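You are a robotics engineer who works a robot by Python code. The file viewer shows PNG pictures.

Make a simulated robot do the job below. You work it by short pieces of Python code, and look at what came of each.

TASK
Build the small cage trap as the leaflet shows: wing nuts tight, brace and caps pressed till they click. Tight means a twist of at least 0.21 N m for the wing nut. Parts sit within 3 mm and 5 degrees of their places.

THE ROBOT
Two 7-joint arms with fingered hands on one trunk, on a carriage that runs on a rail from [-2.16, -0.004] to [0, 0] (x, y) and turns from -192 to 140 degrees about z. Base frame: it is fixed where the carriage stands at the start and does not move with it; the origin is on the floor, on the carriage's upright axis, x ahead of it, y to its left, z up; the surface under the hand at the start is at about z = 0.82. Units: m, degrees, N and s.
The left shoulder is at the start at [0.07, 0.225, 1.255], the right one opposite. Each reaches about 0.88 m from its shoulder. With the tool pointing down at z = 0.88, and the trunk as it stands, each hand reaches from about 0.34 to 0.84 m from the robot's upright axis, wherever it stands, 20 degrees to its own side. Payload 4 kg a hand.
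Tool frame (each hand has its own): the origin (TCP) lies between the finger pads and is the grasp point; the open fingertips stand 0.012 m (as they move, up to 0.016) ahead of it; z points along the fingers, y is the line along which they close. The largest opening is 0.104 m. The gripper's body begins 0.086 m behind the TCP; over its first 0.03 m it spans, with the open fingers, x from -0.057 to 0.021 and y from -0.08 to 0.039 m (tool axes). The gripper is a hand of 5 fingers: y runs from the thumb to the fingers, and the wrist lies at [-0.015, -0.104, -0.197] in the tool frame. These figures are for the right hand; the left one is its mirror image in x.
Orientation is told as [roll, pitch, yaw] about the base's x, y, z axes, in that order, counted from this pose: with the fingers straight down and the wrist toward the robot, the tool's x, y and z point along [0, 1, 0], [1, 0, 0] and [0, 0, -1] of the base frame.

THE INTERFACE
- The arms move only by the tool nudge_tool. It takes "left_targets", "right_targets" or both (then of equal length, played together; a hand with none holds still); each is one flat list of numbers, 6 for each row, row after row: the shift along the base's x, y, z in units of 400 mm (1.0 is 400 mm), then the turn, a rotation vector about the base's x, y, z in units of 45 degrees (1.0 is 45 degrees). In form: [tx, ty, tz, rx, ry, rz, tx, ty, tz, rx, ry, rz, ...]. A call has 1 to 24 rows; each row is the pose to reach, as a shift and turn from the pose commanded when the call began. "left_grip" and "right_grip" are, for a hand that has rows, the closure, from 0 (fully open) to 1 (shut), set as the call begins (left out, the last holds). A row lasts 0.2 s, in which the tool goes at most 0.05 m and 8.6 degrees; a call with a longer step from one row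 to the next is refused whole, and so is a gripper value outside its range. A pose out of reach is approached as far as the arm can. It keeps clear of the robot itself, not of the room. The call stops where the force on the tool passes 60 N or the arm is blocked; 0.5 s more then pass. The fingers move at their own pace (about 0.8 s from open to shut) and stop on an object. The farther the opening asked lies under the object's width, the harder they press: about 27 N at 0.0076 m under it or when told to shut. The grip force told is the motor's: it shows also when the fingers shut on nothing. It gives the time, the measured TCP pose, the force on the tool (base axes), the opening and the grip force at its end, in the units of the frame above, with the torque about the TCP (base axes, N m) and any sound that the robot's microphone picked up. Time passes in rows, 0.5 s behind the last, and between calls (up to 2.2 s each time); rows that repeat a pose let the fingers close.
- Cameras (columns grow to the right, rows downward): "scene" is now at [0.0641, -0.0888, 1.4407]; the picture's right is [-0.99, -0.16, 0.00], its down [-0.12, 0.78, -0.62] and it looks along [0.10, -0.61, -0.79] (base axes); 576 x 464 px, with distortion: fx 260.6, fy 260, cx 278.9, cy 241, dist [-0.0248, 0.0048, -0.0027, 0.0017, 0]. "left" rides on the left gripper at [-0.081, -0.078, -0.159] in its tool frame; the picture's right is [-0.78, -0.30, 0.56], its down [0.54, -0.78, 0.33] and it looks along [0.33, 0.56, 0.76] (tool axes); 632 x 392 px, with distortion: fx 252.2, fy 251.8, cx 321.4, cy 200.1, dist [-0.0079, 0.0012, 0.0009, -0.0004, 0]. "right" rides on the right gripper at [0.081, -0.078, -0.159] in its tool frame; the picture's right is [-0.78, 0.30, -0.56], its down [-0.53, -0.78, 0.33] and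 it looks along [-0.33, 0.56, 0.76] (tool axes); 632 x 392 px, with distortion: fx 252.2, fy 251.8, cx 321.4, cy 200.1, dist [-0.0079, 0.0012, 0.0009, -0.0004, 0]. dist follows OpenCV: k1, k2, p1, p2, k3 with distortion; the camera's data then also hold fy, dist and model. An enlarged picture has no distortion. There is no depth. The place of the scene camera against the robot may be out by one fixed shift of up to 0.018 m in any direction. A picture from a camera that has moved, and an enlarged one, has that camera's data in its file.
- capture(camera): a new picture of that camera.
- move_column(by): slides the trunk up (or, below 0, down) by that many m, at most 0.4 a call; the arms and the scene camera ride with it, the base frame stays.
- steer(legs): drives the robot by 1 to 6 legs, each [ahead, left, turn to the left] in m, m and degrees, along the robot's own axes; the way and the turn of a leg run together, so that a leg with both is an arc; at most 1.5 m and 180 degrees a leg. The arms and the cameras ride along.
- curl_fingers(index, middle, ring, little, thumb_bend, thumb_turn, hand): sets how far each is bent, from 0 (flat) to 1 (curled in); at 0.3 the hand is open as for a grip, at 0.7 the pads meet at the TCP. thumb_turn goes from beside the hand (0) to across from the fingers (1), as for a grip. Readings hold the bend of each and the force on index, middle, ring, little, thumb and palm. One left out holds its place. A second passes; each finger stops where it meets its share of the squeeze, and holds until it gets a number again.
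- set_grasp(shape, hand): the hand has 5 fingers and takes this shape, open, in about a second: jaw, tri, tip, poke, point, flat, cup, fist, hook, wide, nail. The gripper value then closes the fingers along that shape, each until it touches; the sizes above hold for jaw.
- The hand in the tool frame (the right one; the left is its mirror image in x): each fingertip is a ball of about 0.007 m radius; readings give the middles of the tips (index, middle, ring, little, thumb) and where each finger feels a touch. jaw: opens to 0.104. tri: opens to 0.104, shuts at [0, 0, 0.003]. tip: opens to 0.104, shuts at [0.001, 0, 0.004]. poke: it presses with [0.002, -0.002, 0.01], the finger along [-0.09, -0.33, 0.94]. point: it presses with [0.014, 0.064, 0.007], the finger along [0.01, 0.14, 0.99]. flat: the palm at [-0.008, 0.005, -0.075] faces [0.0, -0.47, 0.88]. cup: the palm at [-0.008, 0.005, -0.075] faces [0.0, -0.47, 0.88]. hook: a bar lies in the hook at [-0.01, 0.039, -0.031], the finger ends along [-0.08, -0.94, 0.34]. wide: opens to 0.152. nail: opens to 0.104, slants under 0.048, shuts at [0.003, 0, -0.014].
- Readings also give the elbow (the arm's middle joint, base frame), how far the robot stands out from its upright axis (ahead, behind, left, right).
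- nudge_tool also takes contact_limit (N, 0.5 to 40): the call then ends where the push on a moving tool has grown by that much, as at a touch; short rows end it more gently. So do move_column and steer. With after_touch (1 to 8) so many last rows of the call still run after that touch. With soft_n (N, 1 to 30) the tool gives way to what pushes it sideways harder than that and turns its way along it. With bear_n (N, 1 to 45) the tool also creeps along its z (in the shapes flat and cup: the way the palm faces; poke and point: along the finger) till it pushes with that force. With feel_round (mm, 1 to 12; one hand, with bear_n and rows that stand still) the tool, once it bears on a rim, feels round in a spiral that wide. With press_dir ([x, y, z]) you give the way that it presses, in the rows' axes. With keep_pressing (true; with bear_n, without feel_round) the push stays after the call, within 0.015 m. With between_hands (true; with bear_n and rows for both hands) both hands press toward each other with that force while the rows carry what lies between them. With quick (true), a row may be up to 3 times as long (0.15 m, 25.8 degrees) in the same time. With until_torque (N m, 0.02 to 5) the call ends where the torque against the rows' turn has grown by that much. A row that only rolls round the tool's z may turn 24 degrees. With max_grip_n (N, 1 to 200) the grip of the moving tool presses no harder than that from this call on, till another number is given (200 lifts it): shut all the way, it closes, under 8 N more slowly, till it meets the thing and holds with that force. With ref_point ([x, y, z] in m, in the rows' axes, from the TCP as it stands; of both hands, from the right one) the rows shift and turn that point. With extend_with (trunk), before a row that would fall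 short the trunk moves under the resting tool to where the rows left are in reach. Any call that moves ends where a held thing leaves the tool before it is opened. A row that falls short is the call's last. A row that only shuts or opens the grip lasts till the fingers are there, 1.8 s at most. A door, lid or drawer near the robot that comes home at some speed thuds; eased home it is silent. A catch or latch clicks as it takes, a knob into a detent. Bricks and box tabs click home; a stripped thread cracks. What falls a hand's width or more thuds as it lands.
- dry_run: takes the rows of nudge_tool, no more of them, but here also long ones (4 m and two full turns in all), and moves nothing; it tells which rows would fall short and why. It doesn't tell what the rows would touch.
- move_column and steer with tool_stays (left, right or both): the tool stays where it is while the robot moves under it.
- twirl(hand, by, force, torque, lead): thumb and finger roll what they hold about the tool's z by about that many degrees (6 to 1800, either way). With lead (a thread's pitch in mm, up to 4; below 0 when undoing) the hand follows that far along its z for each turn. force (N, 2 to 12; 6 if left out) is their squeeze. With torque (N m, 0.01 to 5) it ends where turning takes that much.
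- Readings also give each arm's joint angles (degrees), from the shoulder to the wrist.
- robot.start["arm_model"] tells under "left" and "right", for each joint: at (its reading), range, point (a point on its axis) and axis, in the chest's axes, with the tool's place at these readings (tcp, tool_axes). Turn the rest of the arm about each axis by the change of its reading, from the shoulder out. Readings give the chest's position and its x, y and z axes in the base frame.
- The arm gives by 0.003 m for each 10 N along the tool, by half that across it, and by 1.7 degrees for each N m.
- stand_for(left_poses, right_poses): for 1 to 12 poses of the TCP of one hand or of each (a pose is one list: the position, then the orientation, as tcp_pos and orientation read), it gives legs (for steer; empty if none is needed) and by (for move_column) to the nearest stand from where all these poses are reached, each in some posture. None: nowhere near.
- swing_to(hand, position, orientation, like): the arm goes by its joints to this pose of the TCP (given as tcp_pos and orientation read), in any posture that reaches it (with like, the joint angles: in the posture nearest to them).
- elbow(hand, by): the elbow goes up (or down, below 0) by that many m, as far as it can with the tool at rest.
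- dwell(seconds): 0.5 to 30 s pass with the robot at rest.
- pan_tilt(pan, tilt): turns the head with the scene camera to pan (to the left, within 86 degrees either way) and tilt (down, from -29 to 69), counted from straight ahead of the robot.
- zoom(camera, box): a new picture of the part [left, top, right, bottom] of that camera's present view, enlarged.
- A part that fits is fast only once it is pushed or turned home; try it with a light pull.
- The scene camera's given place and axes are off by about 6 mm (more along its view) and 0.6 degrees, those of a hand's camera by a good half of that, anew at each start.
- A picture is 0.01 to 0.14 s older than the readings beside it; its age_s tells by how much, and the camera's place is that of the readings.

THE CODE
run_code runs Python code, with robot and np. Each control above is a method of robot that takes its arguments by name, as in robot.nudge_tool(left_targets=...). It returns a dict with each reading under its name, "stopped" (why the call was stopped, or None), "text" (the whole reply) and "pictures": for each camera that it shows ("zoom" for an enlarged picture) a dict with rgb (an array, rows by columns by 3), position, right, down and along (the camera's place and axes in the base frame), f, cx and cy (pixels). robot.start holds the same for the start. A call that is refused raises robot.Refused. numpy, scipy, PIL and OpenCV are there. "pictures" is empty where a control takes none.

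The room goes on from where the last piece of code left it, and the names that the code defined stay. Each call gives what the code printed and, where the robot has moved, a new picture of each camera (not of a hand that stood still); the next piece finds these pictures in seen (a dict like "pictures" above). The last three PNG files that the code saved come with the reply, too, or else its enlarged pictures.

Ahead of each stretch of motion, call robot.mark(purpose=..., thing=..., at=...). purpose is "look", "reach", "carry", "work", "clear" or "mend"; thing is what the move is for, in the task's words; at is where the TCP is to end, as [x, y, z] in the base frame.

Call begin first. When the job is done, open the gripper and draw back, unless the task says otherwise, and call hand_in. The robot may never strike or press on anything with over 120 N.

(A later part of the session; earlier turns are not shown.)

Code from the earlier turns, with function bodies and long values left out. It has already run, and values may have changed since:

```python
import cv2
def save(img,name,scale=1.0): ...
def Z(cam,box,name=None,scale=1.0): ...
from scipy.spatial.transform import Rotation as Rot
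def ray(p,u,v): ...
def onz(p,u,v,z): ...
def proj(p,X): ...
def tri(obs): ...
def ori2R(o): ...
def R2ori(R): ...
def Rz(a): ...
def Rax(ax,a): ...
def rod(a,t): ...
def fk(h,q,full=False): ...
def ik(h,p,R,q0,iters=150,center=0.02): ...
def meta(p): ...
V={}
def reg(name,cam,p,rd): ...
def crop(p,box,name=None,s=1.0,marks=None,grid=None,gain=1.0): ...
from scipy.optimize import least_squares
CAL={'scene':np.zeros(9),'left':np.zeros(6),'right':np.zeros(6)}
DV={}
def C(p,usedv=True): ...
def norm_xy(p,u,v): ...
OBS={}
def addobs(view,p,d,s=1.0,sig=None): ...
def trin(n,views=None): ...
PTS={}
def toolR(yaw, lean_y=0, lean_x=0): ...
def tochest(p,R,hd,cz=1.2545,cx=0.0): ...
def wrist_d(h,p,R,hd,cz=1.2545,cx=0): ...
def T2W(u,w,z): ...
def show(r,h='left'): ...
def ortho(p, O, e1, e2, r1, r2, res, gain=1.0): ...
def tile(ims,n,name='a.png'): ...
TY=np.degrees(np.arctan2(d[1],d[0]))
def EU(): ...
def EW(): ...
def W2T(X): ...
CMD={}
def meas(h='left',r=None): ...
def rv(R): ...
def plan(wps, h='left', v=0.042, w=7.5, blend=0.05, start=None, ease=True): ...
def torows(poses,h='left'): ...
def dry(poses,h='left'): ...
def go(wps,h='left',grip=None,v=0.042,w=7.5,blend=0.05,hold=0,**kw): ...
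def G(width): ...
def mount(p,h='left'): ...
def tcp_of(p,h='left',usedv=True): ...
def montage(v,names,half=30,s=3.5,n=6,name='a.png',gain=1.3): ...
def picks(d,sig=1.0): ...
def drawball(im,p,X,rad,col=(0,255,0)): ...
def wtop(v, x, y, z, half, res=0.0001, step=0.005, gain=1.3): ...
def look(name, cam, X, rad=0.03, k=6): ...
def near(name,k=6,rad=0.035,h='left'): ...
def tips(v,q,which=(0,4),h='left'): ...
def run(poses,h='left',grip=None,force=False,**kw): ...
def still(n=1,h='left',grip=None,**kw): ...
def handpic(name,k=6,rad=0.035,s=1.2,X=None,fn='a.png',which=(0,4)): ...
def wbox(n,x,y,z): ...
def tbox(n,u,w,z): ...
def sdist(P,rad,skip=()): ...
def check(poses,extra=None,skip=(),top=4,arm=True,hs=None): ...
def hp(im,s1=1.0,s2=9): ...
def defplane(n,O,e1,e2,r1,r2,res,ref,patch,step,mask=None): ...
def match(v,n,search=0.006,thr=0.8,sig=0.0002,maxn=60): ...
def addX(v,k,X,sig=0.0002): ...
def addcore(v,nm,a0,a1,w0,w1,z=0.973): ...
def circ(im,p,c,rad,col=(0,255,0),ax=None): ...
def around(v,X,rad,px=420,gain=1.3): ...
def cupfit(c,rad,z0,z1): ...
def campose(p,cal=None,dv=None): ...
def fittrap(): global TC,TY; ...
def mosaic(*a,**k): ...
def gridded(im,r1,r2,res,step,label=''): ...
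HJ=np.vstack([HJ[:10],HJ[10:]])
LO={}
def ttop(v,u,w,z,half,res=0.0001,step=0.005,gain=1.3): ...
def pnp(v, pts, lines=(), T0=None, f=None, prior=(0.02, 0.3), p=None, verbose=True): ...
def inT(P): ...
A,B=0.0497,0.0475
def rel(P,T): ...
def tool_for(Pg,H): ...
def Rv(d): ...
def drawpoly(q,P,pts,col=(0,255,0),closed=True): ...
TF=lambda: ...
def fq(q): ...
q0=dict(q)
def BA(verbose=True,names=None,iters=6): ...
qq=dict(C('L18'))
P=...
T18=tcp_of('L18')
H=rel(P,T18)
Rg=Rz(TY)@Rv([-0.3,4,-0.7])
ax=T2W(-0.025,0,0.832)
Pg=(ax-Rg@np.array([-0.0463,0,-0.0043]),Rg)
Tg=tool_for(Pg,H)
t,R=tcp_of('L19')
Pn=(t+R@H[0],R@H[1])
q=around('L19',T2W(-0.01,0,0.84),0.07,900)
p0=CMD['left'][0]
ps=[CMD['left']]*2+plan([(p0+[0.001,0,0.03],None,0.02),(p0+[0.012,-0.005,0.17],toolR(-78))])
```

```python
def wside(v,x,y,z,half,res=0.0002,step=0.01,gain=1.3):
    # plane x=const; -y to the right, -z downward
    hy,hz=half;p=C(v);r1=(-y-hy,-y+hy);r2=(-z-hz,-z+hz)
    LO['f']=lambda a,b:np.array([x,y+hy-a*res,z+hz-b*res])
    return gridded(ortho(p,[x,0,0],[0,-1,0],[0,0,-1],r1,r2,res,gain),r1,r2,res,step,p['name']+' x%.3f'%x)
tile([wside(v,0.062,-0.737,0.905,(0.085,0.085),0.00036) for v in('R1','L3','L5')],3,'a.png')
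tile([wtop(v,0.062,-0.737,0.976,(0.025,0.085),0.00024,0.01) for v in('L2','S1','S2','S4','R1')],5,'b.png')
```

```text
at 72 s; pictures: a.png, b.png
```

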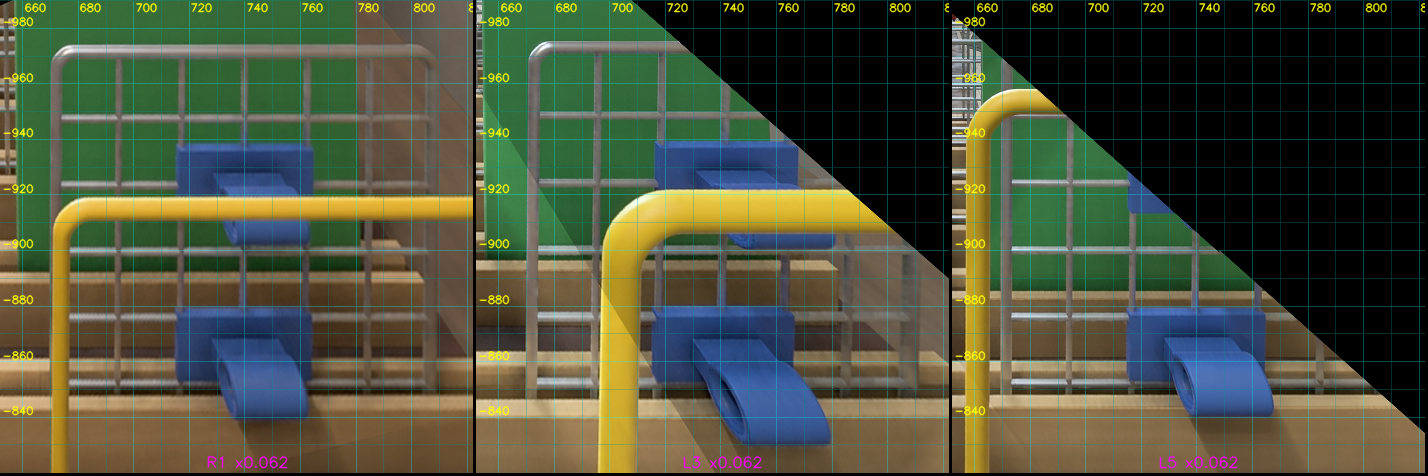

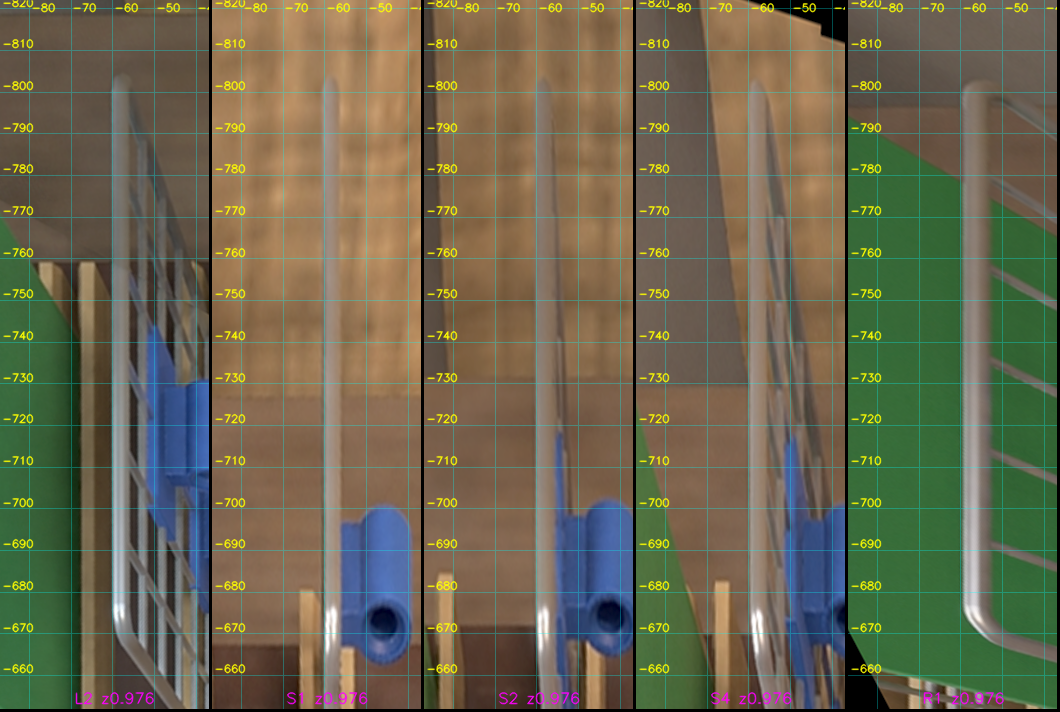

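```python
for n in('postMN',):pass
CMD['left']=tcp_of('L20');p0=CMD['left'][0]
rg=np.array([0.0582,-0.7365,0.9775]);Rr=toolR(-180)
ps=plan([([0.55,-0.54,1.06],toolR(-95)),([0.25,-0.66,1.08],toolR(-150)),(rg+[0.0,0.01,0.085],toolR(-178)),(rg+[0,0,0.03],Rr,0.03)],v=0.055,w=8,blend=0.05)
check(ps);print(dry(ps))
# the whole carry afterwards, tested from there with my model
Rq=toolR(TY);rp=T2W(0.2115,0,0.9725)
pc=plan([(rg+[0,0,0.05],Rr),([0.06,-0.70,1.19],Rr),([0.30,-0.60,1.19],toolR(-110)),([0.6,-0.53,1.18],toolR(-35)),(rp+[0,0,0.17],Rq),(rp,Rq)],start=(rg,Rr),v=0.06,w=10)
check(ps+pc);print(dry(ps+pc))
```

```text
clear mm: [(16.6, 'rear', 'ttip', 15), (21.1, 'doortab', 'tip_', 15), (36.2, 'door', 'ttip', 15), (45.3, 'brace', 'idip', 15)] | rows 16 ik err 0.0000 q_end [ 83.  47. -86.  55. 120. -69. -67.]
every row is in reach
left fingertips at the last pose, as now bent (base frame): [[0.035, -0.728, 1.004], [0.035, -0.745, 1.004], [0.035, -0.761, 1.008], [0.031, -0.776, 1.021], [0.08, -0.735, 1.005]]
clear mm: [(15.9, 'rear', 'ttip', 16), (20.6, 'doortab', 'tip_', 16), (32.6, 'postRN', 'rdip', 42), (35.8, 'door', 'ttip', 16)] | rows 43 ik err 0.0000 q_end [  81.   98. -109.   42.   74.  -61.   80.]
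every row is in reach
left fingertips at the last pose, as now bent (base frame): [[0.836, -0.476, 0.969], [0.832, -0.46, 0.969], [0.829, -0.444, 0.973], [0.829, -0.429, 0.986], [0.79, -0.48, 0.97]]
at 72 s; pictures: scene
```

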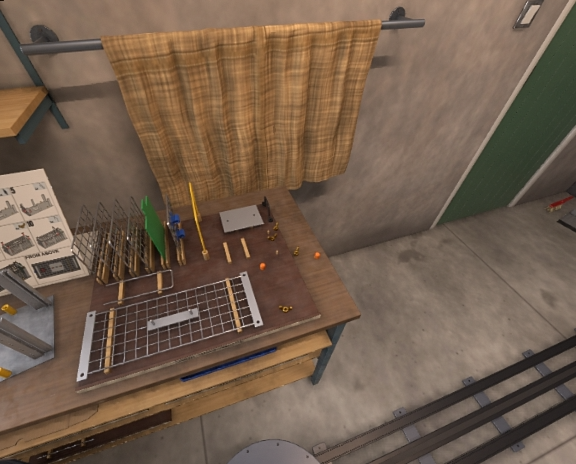

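```python
robot.mark(purpose="reach",thing="rear panel",at=rg.tolist())
r=robot.set_grasp(shape="tip",hand="left");show(r)
r=run(ps,grip=G(0.022),quick=True);print(r['left_fingertips'])
mosaic('L21','left',[200,60,632,392],4);t,R=tcp_of('L21');print(t)
crop(C('L21'),[0,0,1750,1340],'a.png',0.6,gain=1.3)
tile([wtop('L21',0.06,-0.737,0.975,(0.03,0.085),0.00024,0.01),wside('L21',0.0595,-0.737,0.905,(0.085,0.085),0.00024)],2,'b.png')
```

```text
t 72.4 stop: None | p [0.644, -0.5255, 1.0337] o [0.0, -0.2, -77.9] F [0.2, 0.1, -0.1] T [0.02, -0.01, 0.0] w 0.0964 gf 0.1 ff [0.0, 0.0, 0.0, 0.0, 0.0, 0.0] q [100.5, 121.0, -96.9, 80.4, 88.7, -54.3, -7.3] cz 1.2572 | 
t 76.2 stop: None | p [0.0565, -0.7345, 1.0088] o [0.1, 0.2, 179.8] F [-0.7, 1.1, 0.2] T [0.03, -0.02, -0.02] w 0.0219 gf 0.0 ff [0.1, 0.0, 0.0, 0.0, 0.0, 0.1] q [87.2, 47.3, -95.6, 56.0, 127.1, -65.9, -69.0] cz 1.2593 | left joints allow a turn about the tool's z of: [30.0, -200.0]
   meas-cmd mm [-1.7  2.   1.3] deg [-0.1 -0.2 -0.2]
[[0.0004, 0.0172, 0.0044], [0.0085, -0.0043, -0.0472], [0.0247, -0.0065, -0.0555], [0.0362, -0.0079, -0.0626], [0.0001, -0.019, 0.0035]]
[ 0.0577 -0.7339  1.0078]
at 76 s; pictures: scene, left, a.png, b.png
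```

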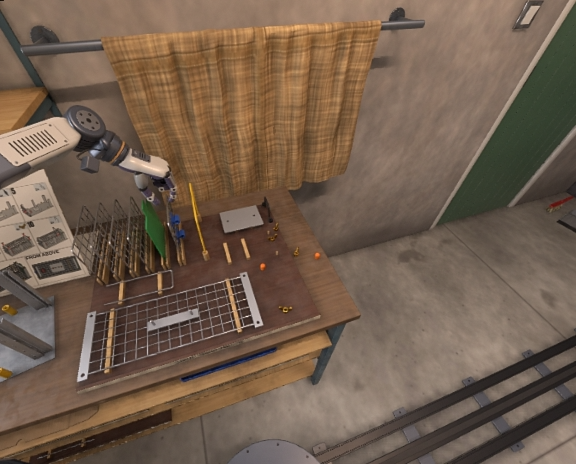

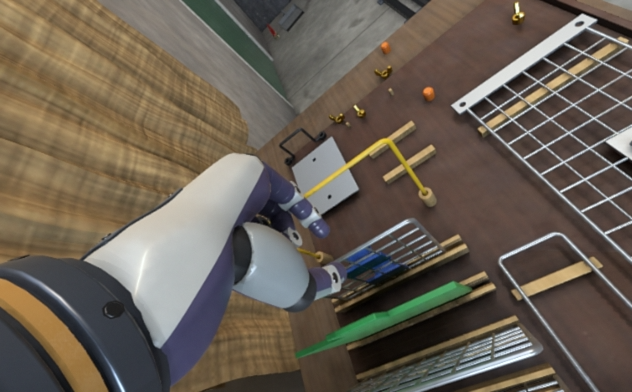

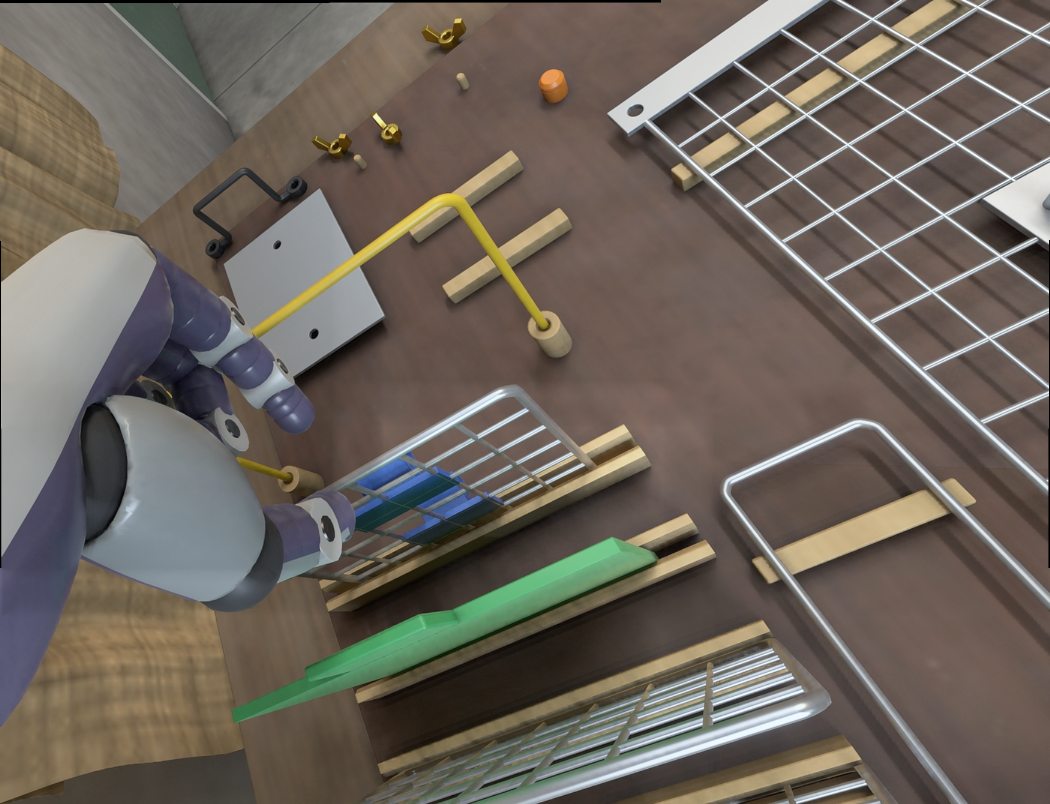

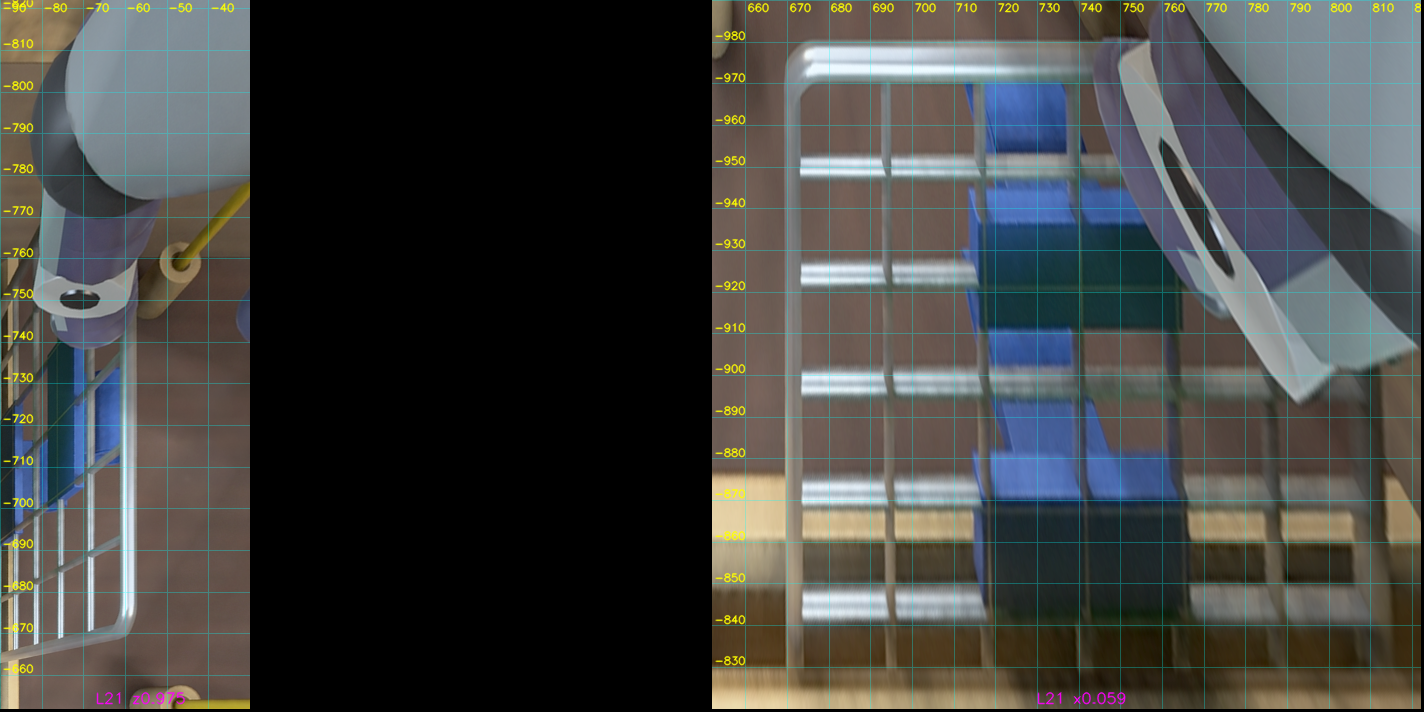

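```python
q=crop(C('L21'),[0,0,1750,1340],None,0.6)
addobs('L21',q,dict(h3=(635,110),g1=(314,334),g2=(277,245),gC=(319,189),gD=(384,314),w1=(545,324),w2=(288,477),drn=(613,540),dr=(236,716),dt1=(419,620),dt2=(306,675),cap1=(553,80),hn=(297,186),hf=(215,246)),1,2/600)
e=BA(False);print(np.round(DV['L21']*1000,1),{k:trin(k)[1].get('L21') for k in OBS if 'L21' in OBS[k]})
t,R=tcp_of('L21');print(t)
tile([wtop(v,0.058,-0.70,z,(0.012,0.035),0.0001) for v,z in(('L21',0.975),('L2',0.975),('L3',0.975),('R1',0.975),('S4',0.975))],5,'b.png')
```

```text
[-0.3  0.1  0.1 -0.5  0.8  0.4] {'h3': 0.3, 'g1': 0.3, 'g2': 0.3, 'gC': 0.2, 'gD': 1.0, 'cap1': 1.5, 'hn': 2.4, 'dr': 0.9, 'w1': 0.9, 'w2': 0.6, 'hf': 1.3, 'drn': 0.5, 'dt1': 1.1, 'dt2': 0.4}
[ 0.0574 -0.7339  1.008 ]
at 76 s; pictures: b.png
```

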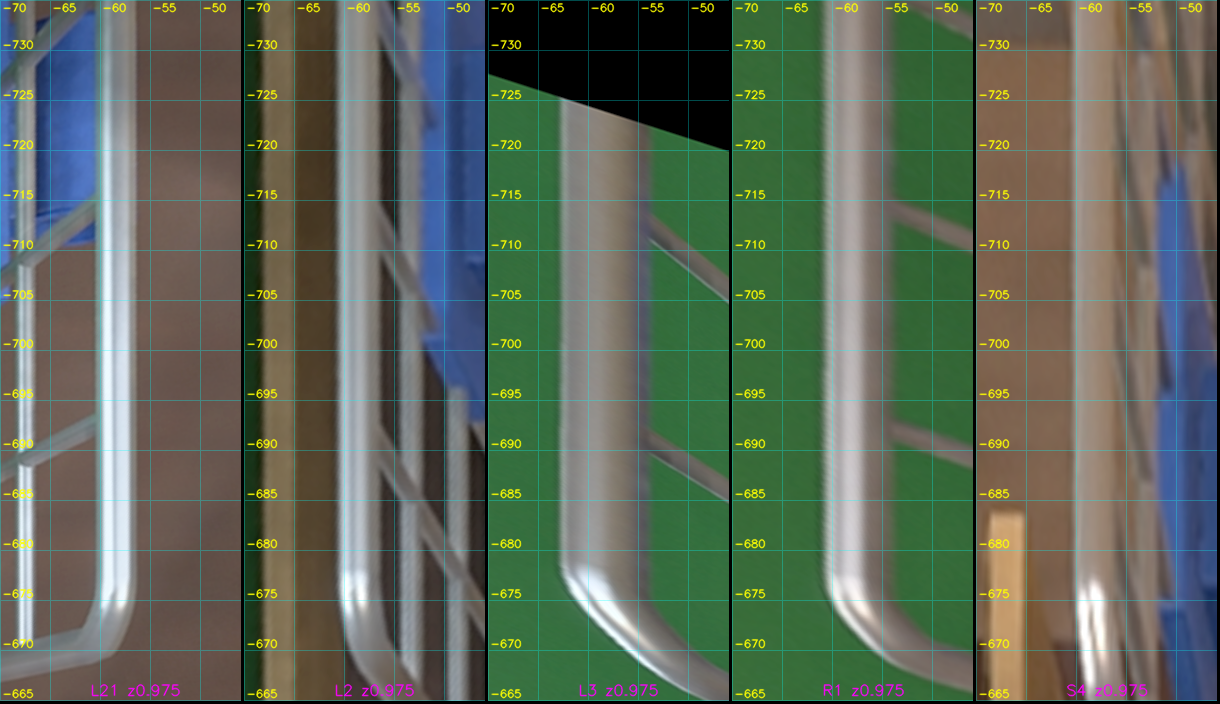

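```python
CMD['left']=(t+np.array([0.0003,-0.0008,-0.0002]),Rr)
rg=np.array([0.0572,-0.737,0.9772])
r=go([(rg+[0,0,0.014],Rr,0.015),(rg,Rr,0.012)],blend=0.008)
r=still(1,grip=1.0,max_grip_n=20);print(r['left_fingertips'])
handpic('L22',rad=0.035);
```

```text
t 77.4 stop: None | p [0.0566, -0.7367, 0.9759] o [0.1, 0.2, 179.9] F [0.3, 0.4, -0.2] T [-0.02, -0.02, 0.01] w 0.0219 gf 0.1 ff [0.1, 0.0, 0.0, 0.0, 0.0, 0.0] q [83.4, 45.8, -94.4, 53.3, 127.0, -64.3, -71.6] cz 1.2593 | left joints allow a turn about the tool's z of: [30.0, -50.0]
   meas-cmd mm [-0.6  0.3 -1.3] deg [-0.1 -0.2 -0.1]
t 78.9 stop: None | p [0.0558, -0.7383, 0.9732] o [0.0, 0.3, 179.9] F [2.1, -0.4, -0.5] T [-0.02, 0.0, 0.01] w 0.0019 gf 17.6 ff [11.1, 0.0, 0.1, 0.0, 11.9, 0.1] q [83.2, 45.9, -94.5, 53.3, 127.0, -64.2, -71.6] cz 1.2597 | left joints allow a turn about the tool's z of: [30.0, -50.0]
   meas-cmd mm [-1.4 -1.3 -4. ] deg [-0.  -0.3 -0.1]
[[-0.0016, 0.0024, 0.0018], [0.0093, -0.0041, -0.0506], [0.0243, -0.007, -0.058], [0.0363, -0.0078, -0.0641], [-0.0009, -0.0048, 0.0017]]
L22 [ 0.0585 -0.737   0.9735]
at 79 s; pictures: scene, left, a.png
```

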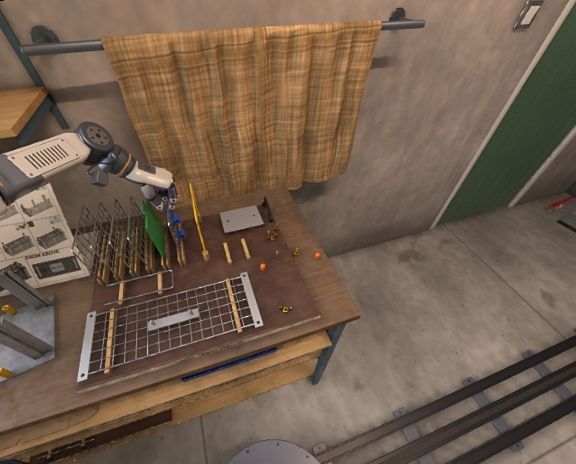

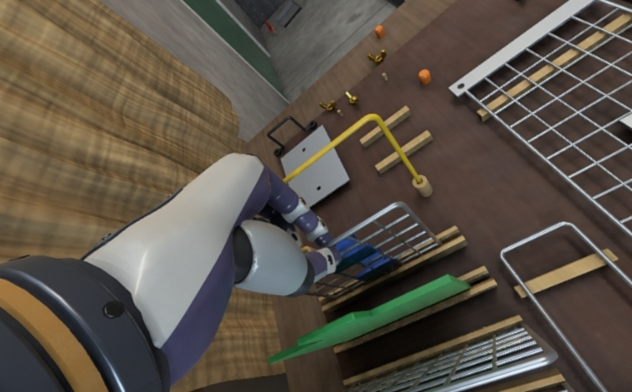

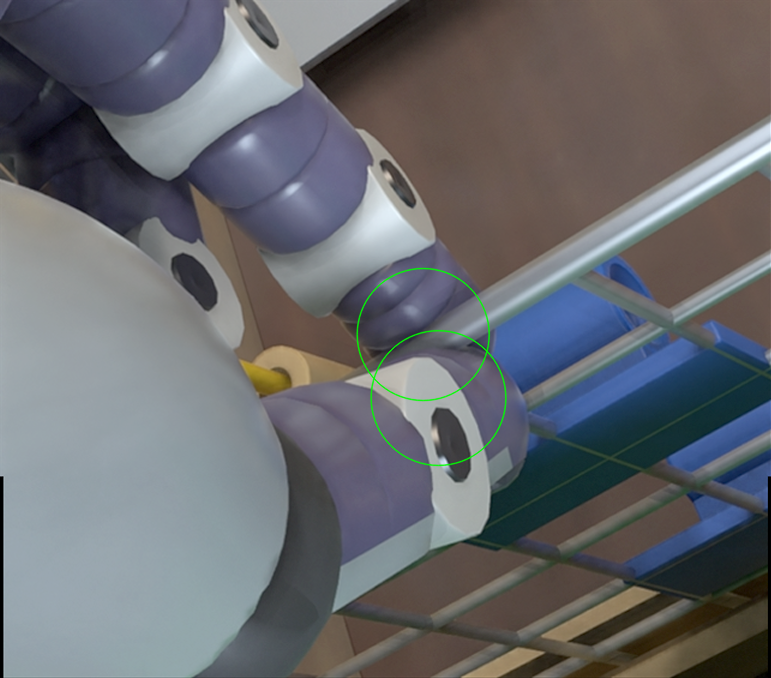

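```python
robot.mark(purpose="carry",thing="rear panel",at=rp.tolist())
r=go([(rg+[0,0,0.035],Rr,0.012)]);print(r['left_fingertips'])
mosaic('L23','left',[280,170,480,340],5);t,R=tcp_of('L23');print(t)
def panel_lines(Wd,Hh,nx,nz):
    L=[((x,0,0),(x,0,-Hh)) for x in np.linspace(-Wd/2,Wd/2,nx+1)]+[((-Wd/2,0,-z),(Wd/2,0,-z)) for z in np.linspace(0,Hh,nz+1)];return L
RW,RH=0.134,0.145
P0=(np.array([0.0585,-0.737,0.975+0.035]),Rz(90))
def drawpanel(q,P,Wd=RW,Hh=RH,nx=6,nz=6,col=(0,255,0)):
    for x in np.linspace(-Wd/2,Wd/2,nx+1):
        for z in np.linspace(0,Hh,nz+1):
            u,v=proj(q,P[0]+P[1]@np.array([x,0,-z]))[0];cv2.circle(q['rgb'],(int(u*16),int(v*16)),32,col,-1,cv2.LINE_AA,4)
p=C('L23');q=crop(p,[0,0,p['rgb'].shape[1],p['rgb'].shape[0]],None,1.15,gain=1.3);drawpanel(q,P0);save(q['rgb'],'a.png')
a=Z('scene',[130,160,220,260],'b.png',1.3)
```

```text
t 80.4 stop: None | p [0.0577, -0.7361, 1.0122] o [0.1, 0.2, 179.8] F [-0.2, 0.3, -0.8] T [0.0, -0.01, 0.03] w 0.0001 gf 20.2 ff [3.0, 0.1, 0.0, 0.0, 0.0, 0.0] q [87.6, 47.0, -95.8, 55.2, 127.3, -66.4, -69.1] cz 1.2602 | left joints allow a turn about the tool's z of: [30.0, -200.0]
   meas-cmd mm [0.5 0.9 0. ] deg [-0.1 -0.2 -0.2]
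[[-0.0031, -0.002, 0.0009], [0.0092, -0.0033, -0.0587], [0.0246, -0.003, -0.0655], [0.037, -0.0061, -0.0698], [0.006, 0.001, -0.0008]]
[ 0.0572 -0.7374  1.0113]
at 80 s; pictures: scene, left, a.png, b.png
```

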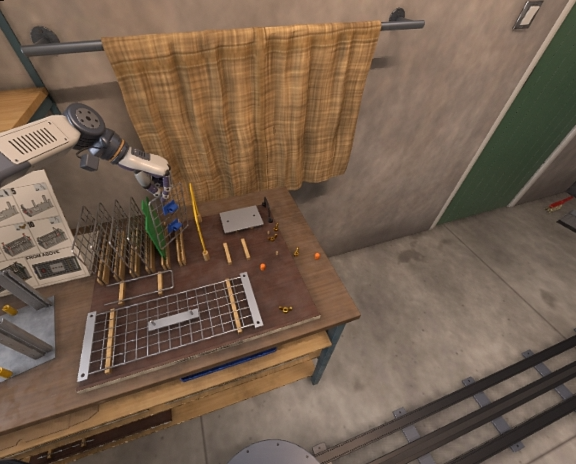

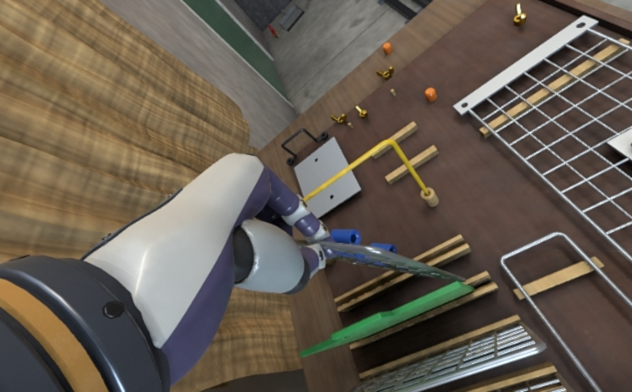

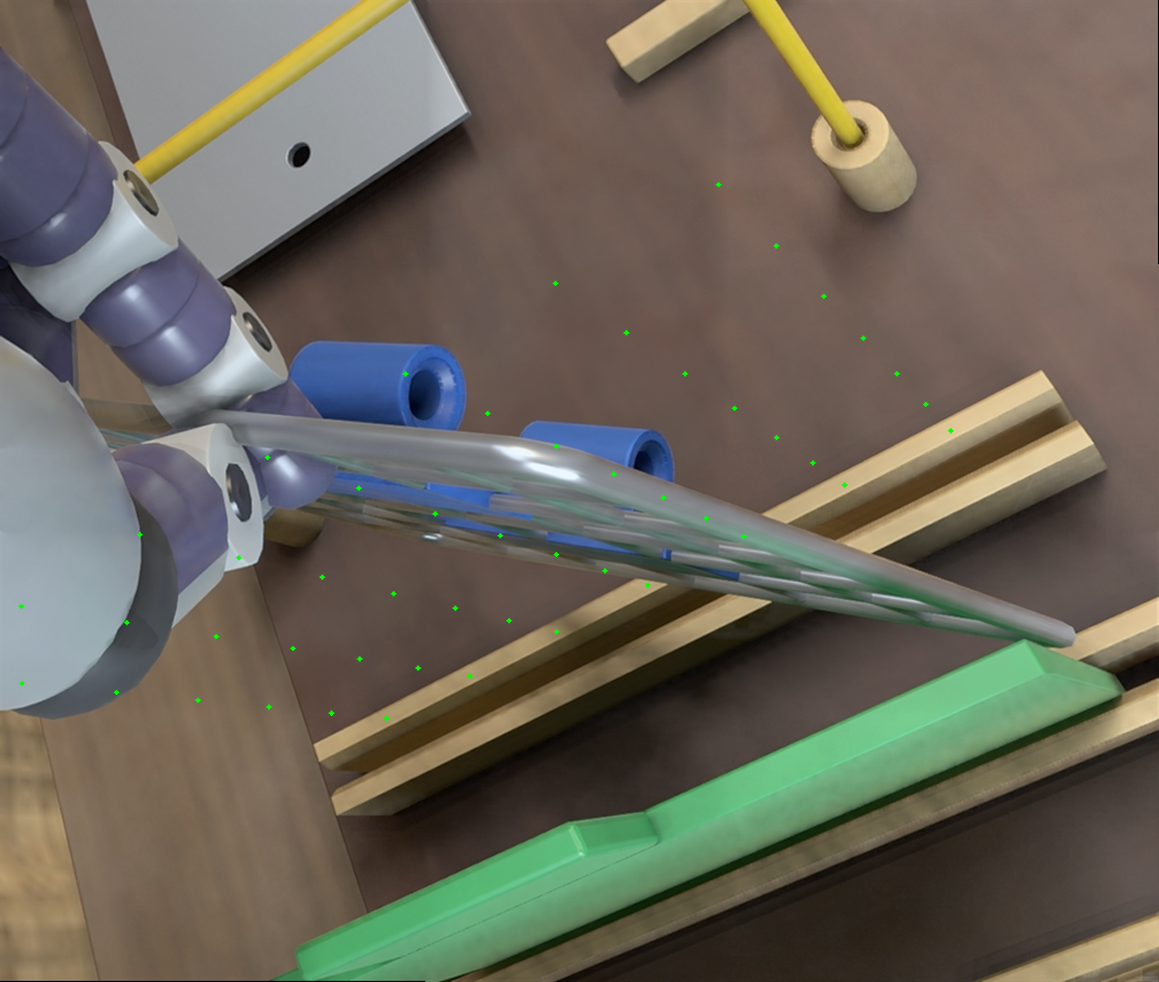

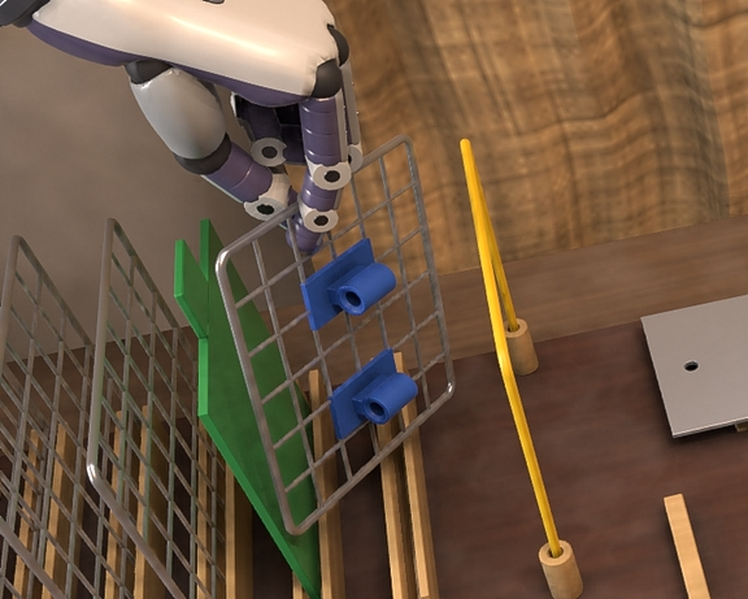

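```python
def fit(obs,T0,prior=(0.03,0.5),verbose=True,extra=None,x0=None):
    # obs: list of (camera dict, [(model point, pixel)], [(A, B, pixel)]); the pixels are of that camera dict
    Pp=[];Ll=[]
    for p,pts,lines in obs:
        for m,px in pts:o,d=ray(p,*px);Pp.append((np.array(m,float),o,d))
        for a,b,px in lines:o,d=ray(p,*px);Ll.append((np.array(a,float),np.array(b,float),o,d))
    t0,R0_=T0
    def res(x):
        R=Rot.from_rotvec(x[3:6]).as_matrix()@R0_;t=t0+x[:3];out=[];s=np.ones(3) if len(x)==6 else 1+x[6:]
        for m,o,d in Pp:out+=list(np.cross(t+R@(m*s)-o,d))
        for a,b,o,d in Ll:
            n=np.cross(R@((b-a)*s),d);out.append((t+R@(a*s)-o)@n/np.linalg.norm(n))
        return np.r_[np.array(out)/0.0003,x[:3]/prior[0],x[3:6]/prior[1],x[6:]/(extra or 1)]
    n=9 if extra else 6
    s=least_squares(res,np.zeros(n));x=s.x;sd=np.sqrt(np.diag(np.linalg.inv(s.jac.T@s.jac)))
    if verbose:print('res mm',np.round(s.fun[:-n]*0.3,1),'sd mm/deg',np.round(np.r_[sd[:3]*1000,np.degrees(sd[3:6])],1),('scale',1+x[6:]) if extra else '')
    return t0+x[:3],Rot.from_rotvec(x[3:6]).as_matrix()@R0_
mosaic('S5','scene',[135,175,205,255],6)
look('L23b','left',[0.06,-0.735,0.95],0.07,5)
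qs=around('S5',[0.06,-0.735,0.94],0.11,900);save(qs['rgb'],'a.png')
qh=around('L23b',[0.07,-0.72,0.96],0.075,900);save(qh['rgb'],'b.png')
print(V['L23b']['position']-V['L23']['position'])
```

```text
[0. 0. 0.]
at 80 s; pictures: a.png, b.png
```

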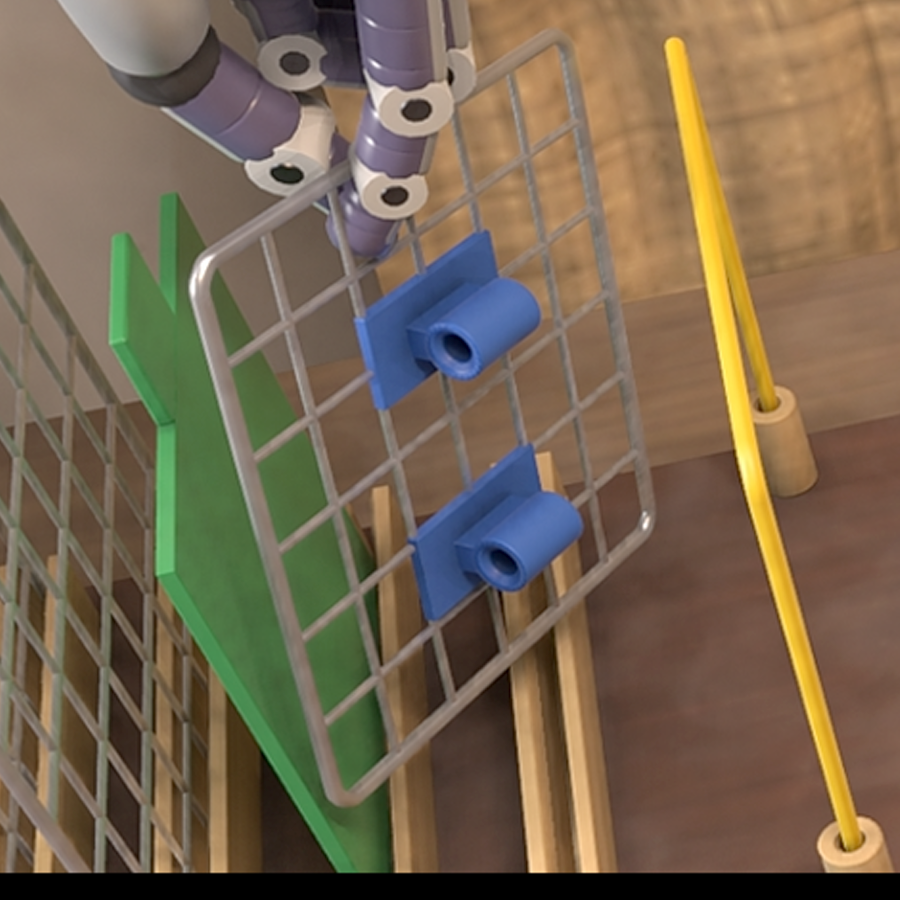

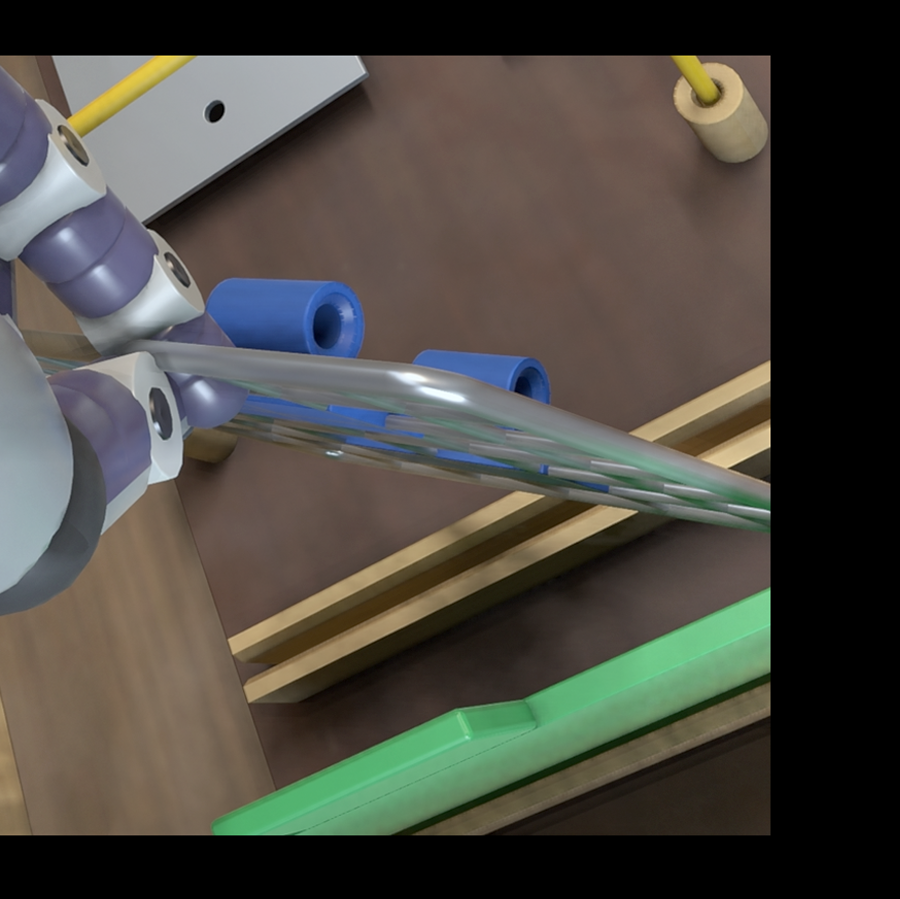

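```python
def J(i,j,Wd=RW,Hh=RH,nx=6,nz=6):return (Wd/2-i*Wd/nx,0,-j*Hh/nz)
sp={(1,1):(288,322),(1,2):(312,417),(1,3):(335,507),(1,4):(357,595),(1,5):(378,677),(5,1):(528,157),(5,2):(544,243),(5,3):(561,327),(5,4):(577,409),(5,5):(592,487),(2,3):(397,458),(3,3):(455,413),(4,1):(471,197),(2,1):(352,277)}
P=fit([(qs,[(J(*k),px) for k,px in sp.items()],[(J(0,0),J(6,0),(270,219)),(J(0,6),J(6,6),(480,683)),(J(0,0),J(0,6),(262,510)),(J(6,0),J(6,6),(615,335))]),(qh,[],[(J(0,0),J(6,0),(260,362)),(J(0,0),J(6,0),(370,375)),(J(0,0),J(0,6),(600,443)),(J(0,0),J(0,6),(740,497))])],(np.array([0.058,-0.737,1.01]),Rz(55)),extra=0.02)
print(P[0],Rot.from_matrix(P[1]).as_euler('ZYX',degrees=True))
for k in((0,6),(6,6)):print(P[0]+P[1]@np.array(J(*k)))
print(tcp_of('L23')[0])
tile([wtop(v,0.061,-0.737,0.848,(0.02,0.095),0.0002,0.005) for v in('L23','L21','L3')],3,'a.png')
```

```text
res mm [-0.3 -0.1  0.  -0.1 -0.1  0.1 -0.1 -0.1  0.1  0.4 -0.1  0.3  0.3 -0.2  0.3  0.7  0.1 -0.1 -0.   0.  -0.  -0.3  0.1 -0.2 -0.2  0.2 -0.2 -0.5  0.2 -0.3 -0.2
  0.2 -0.2 -0.   0.3 -0.3  0.7 -0.1  0.3 -0.2 -0.1  0.1 -0.4  0.4 -0.4  0.9  0.1  0.2 -0.1  0.3] sd mm/deg [0.1 0.6 0.4 0.3 0.1 0.3] ('scale', array([0.9865, 1.    , 1.0104]))
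[ 0.0481 -0.7476  1.0217] [ 53.9421 -11.0509  -0.1304]
[ 0.1034 -0.6722  0.8922]
[ 0.026  -0.7785  0.8665]
[ 0.0572 -0.7374  1.0113]
at 80 s; pictures: a.png
```

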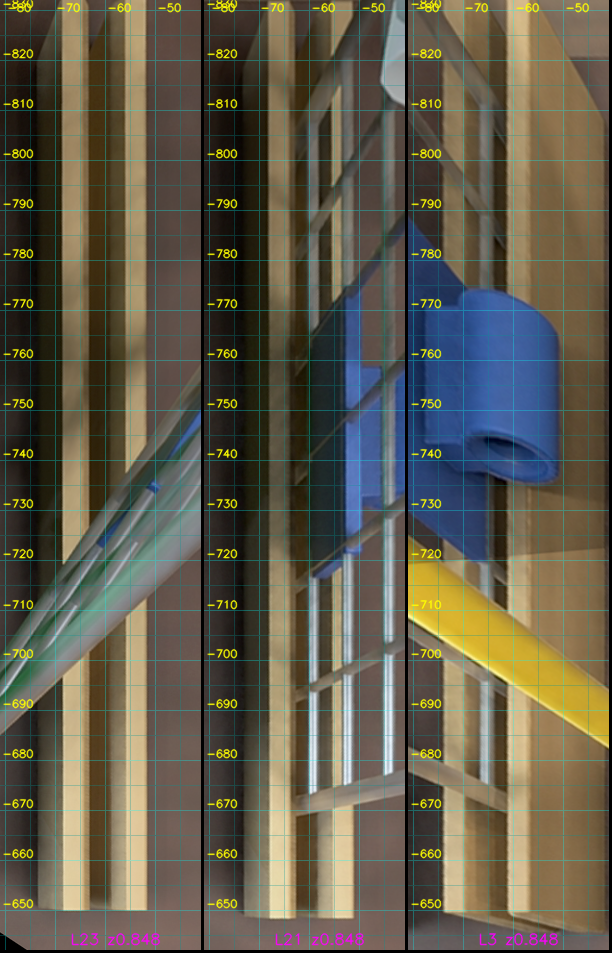

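```python
for q_,cz in(([83.4,45.8,-94.4,53.3,127.0,-64.3,-71.6],1.2593),([83.2,45.9,-94.5,53.3,127.0,-64.2,-71.6],1.2597),([87.6,47.0,-95.8,55.2,127.3,-66.4,-69.1],1.2602),([87.2,47.3,-95.6,56.0,127.1,-65.9,-69.0],1.2593)):
    print(Rz(-112.4)@fk('left',q_)[0]+[0,0,cz])
RW,RH=0.1335,0.146
T23=tcp_of('L23');H=rel(P,T23)
robot.mark(purpose="mend",thing="rear panel",at=[0.062,-0.725,0.965])
Rg=Rz(36)@P[1];c=Rg@np.array([0,0,-RH/2]);Pg=(np.array([0.0622,-0.737,P[0][2]+0.003])-[c[0],c[1],0],Rg);Tg=tool_for(Pg,H);print(Tg[0],R2ori(Tg[1]))
CMD['left']=(T23[0],Rr)
r=go([(Tg[0],Tg[1],0.01)],w=4);print(r['left_fingertips'])
def two(n,X,rs=0.11,rh=0.075,Xh=None,px=700):
    global qs,qh
    Xh=X if Xh is None else Xh
    look('S'+n,'scene',X,rs*0.8,6);look('L'+n,'left',Xh,rh,4)
    qs=around('S'+n,X,rs,px);qh=around('L'+n,Xh,rh,px)
two('24',[0.06,-0.735,0.94],Xh=[0.06,-0.73,0.93],rh=0.085)
t,R=tcp_of('L24');Pn=(t+R@H[0],R@H[1]);drawpanel(qs,Pn);drawpanel(qh,Pn);tile([qs['rgb'],qh['rgb']],2)
```

```text
[ 0.0551 -0.7368  0.9759]
[ 0.0568 -0.7362  0.9737]
[ 0.0572 -0.7362  1.0115]
[ 0.0561 -0.7339  1.0076]
[ 0.0634 -0.7373  1.0143] [   0.1632    0.2257 -144.1293]
t 83.0 stop: None | p [0.0624, -0.7378, 1.0155] o [0.2, 0.2, -144.3] F [0.4, -0.1, -2.1] T [0.01, 0.02, -0.02] w 0.0 gf 19.9 ff [3.1, 0.0, 0.0, 0.0, 0.1, 0.0] q [97.2, 55.6, -109.4, 77.4, 107.2, -42.1, -17.0] cz 1.2597 | left joints allow a turn about the tool's z of: [70.0, -170.0]
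   meas-cmd mm [-1.  -0.5  1.2] deg [-0.04 -0.   -0.17]
[[-0.0031, -0.002, 0.0009], [0.0092, -0.0033, -0.0587], [0.0246, -0.003, -0.0655], [0.037, -0.0061, -0.0698], [0.006, 0.001, -0.0008]]
at 83 s; pictures: scene, left, a.png
```

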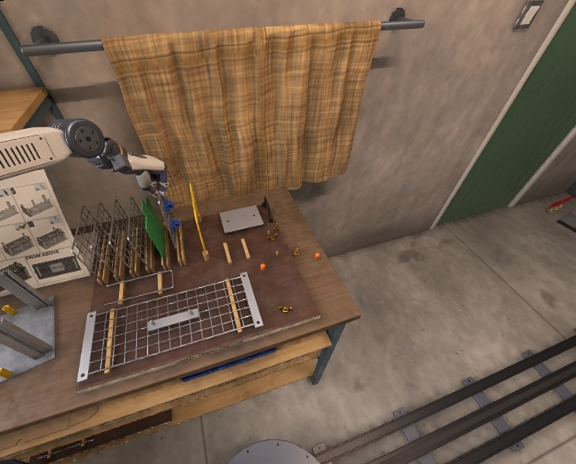

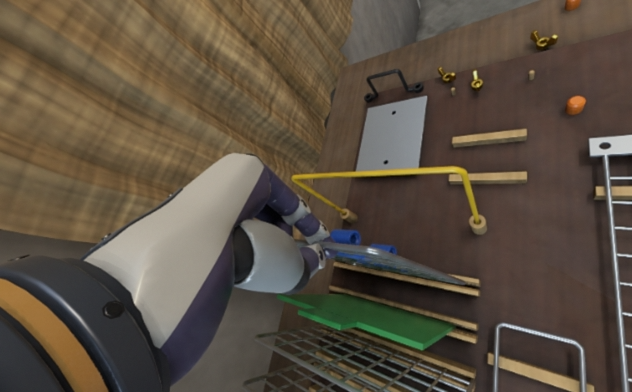

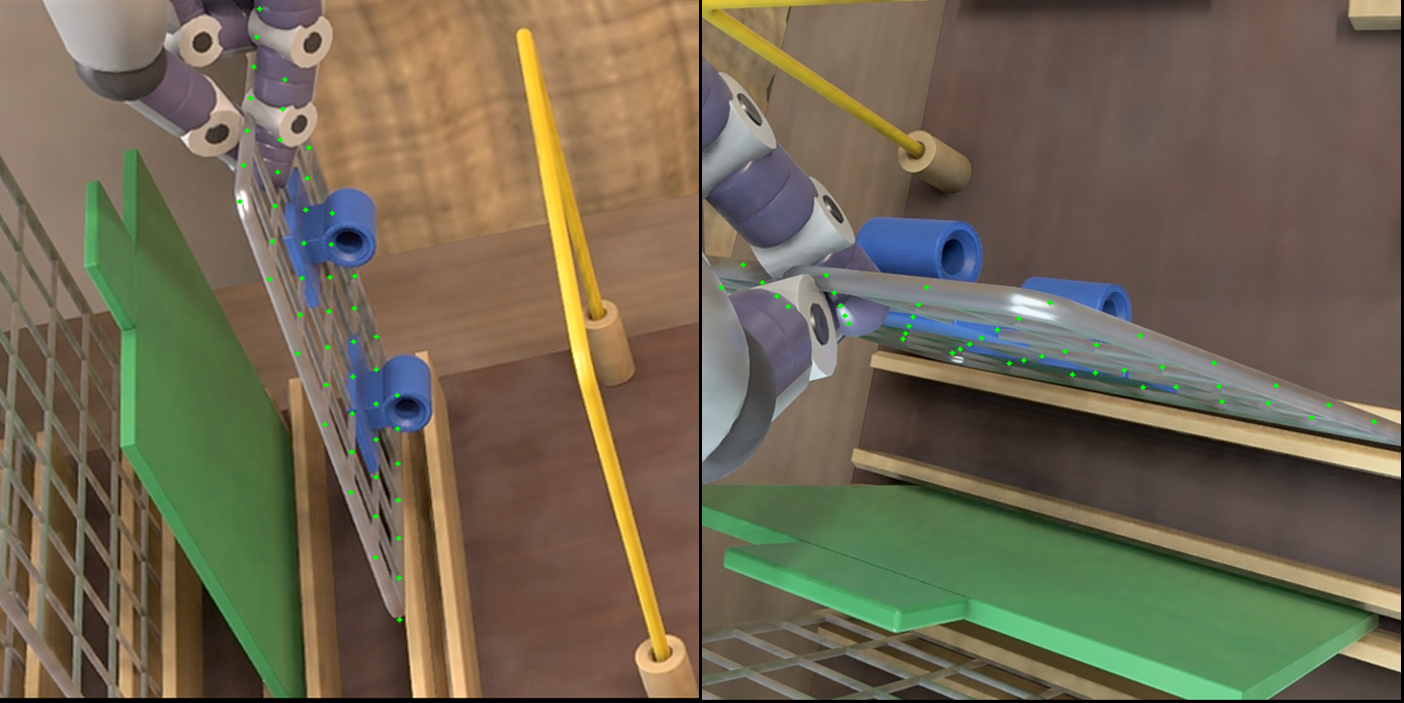

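```python
for k in((0,6),(6,6),(0,0),(6,0)):print(Pn[0]+Pn[1]@np.array(J(*k)))
Rm=CMD['left'][1];p0=CMD['left'][0]
ps=plan([(p0+[0.0,0,-0.028],Rm,0.005),(p0+[0,0.008,-0.048],Rm,0.005)],blend=0.004);check(ps,skip=('rear',))
r=run(ps,contact_limit=3.5);print(r['left_fingertips'])
two('25',[0.06,-0.735,0.91],Xh=[0.06,-0.73,0.92],rh=0.075);tile([qs['rgb'],qh['rgb']],2)
```

```text
[ 0.0621 -0.6567  0.8973]
[ 0.0618 -0.7882  0.8715]
[ 0.0618 -0.6846  1.0396]
[ 0.0615 -0.8161  1.0138]
clear mm: [(6.9, 'doortab', 'tmcp', 11), (12.8, 'door', 'tip_', 11), (30.7, 'brace', 'ipip', 11), (51.8, 'pan3', 'tmcp', 11)] | rows 12 ik err 0.0000 q_end [ 82.  57. -94.  78.  97. -42. -15.]
t 85.8 stop: stopped in row 12 (left hand): the force on the tool changed by as much as was asked; the commanded pose now lies on the row's line, as far along as the tool got | p [0.0631, -0.7308, 0.9759] o [0.2, 0.3, -144.3] F [-0.2, 0.1, -1.0] T [-0.02, -0.02, -0.02] w 0.0 gf 19.2 ff [3.3, 0.1, 0.0, 0.0, 0.1, 0.0] q [93.8, 55.4, -111.3, 77.8, 106.8, -37.0, -17.4] cz 1.2579 | left joints allow a turn about the tool's z of: [70.0, -10.0] / stopped in row 12 (left hand): the force on the tool changed by as much as was asked; the commanded pose now lies on the row's line, as far along as the tool got
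[[-0.0031, -0.002, 0.0009], [0.0092, -0.0033, -0.0587], [0.0246, -0.003, -0.0655], [0.037, -0.0061, -0.0698], [0.006, 0.001, -0.0008]]
at 86 s; pictures: scene, left, a.png
```

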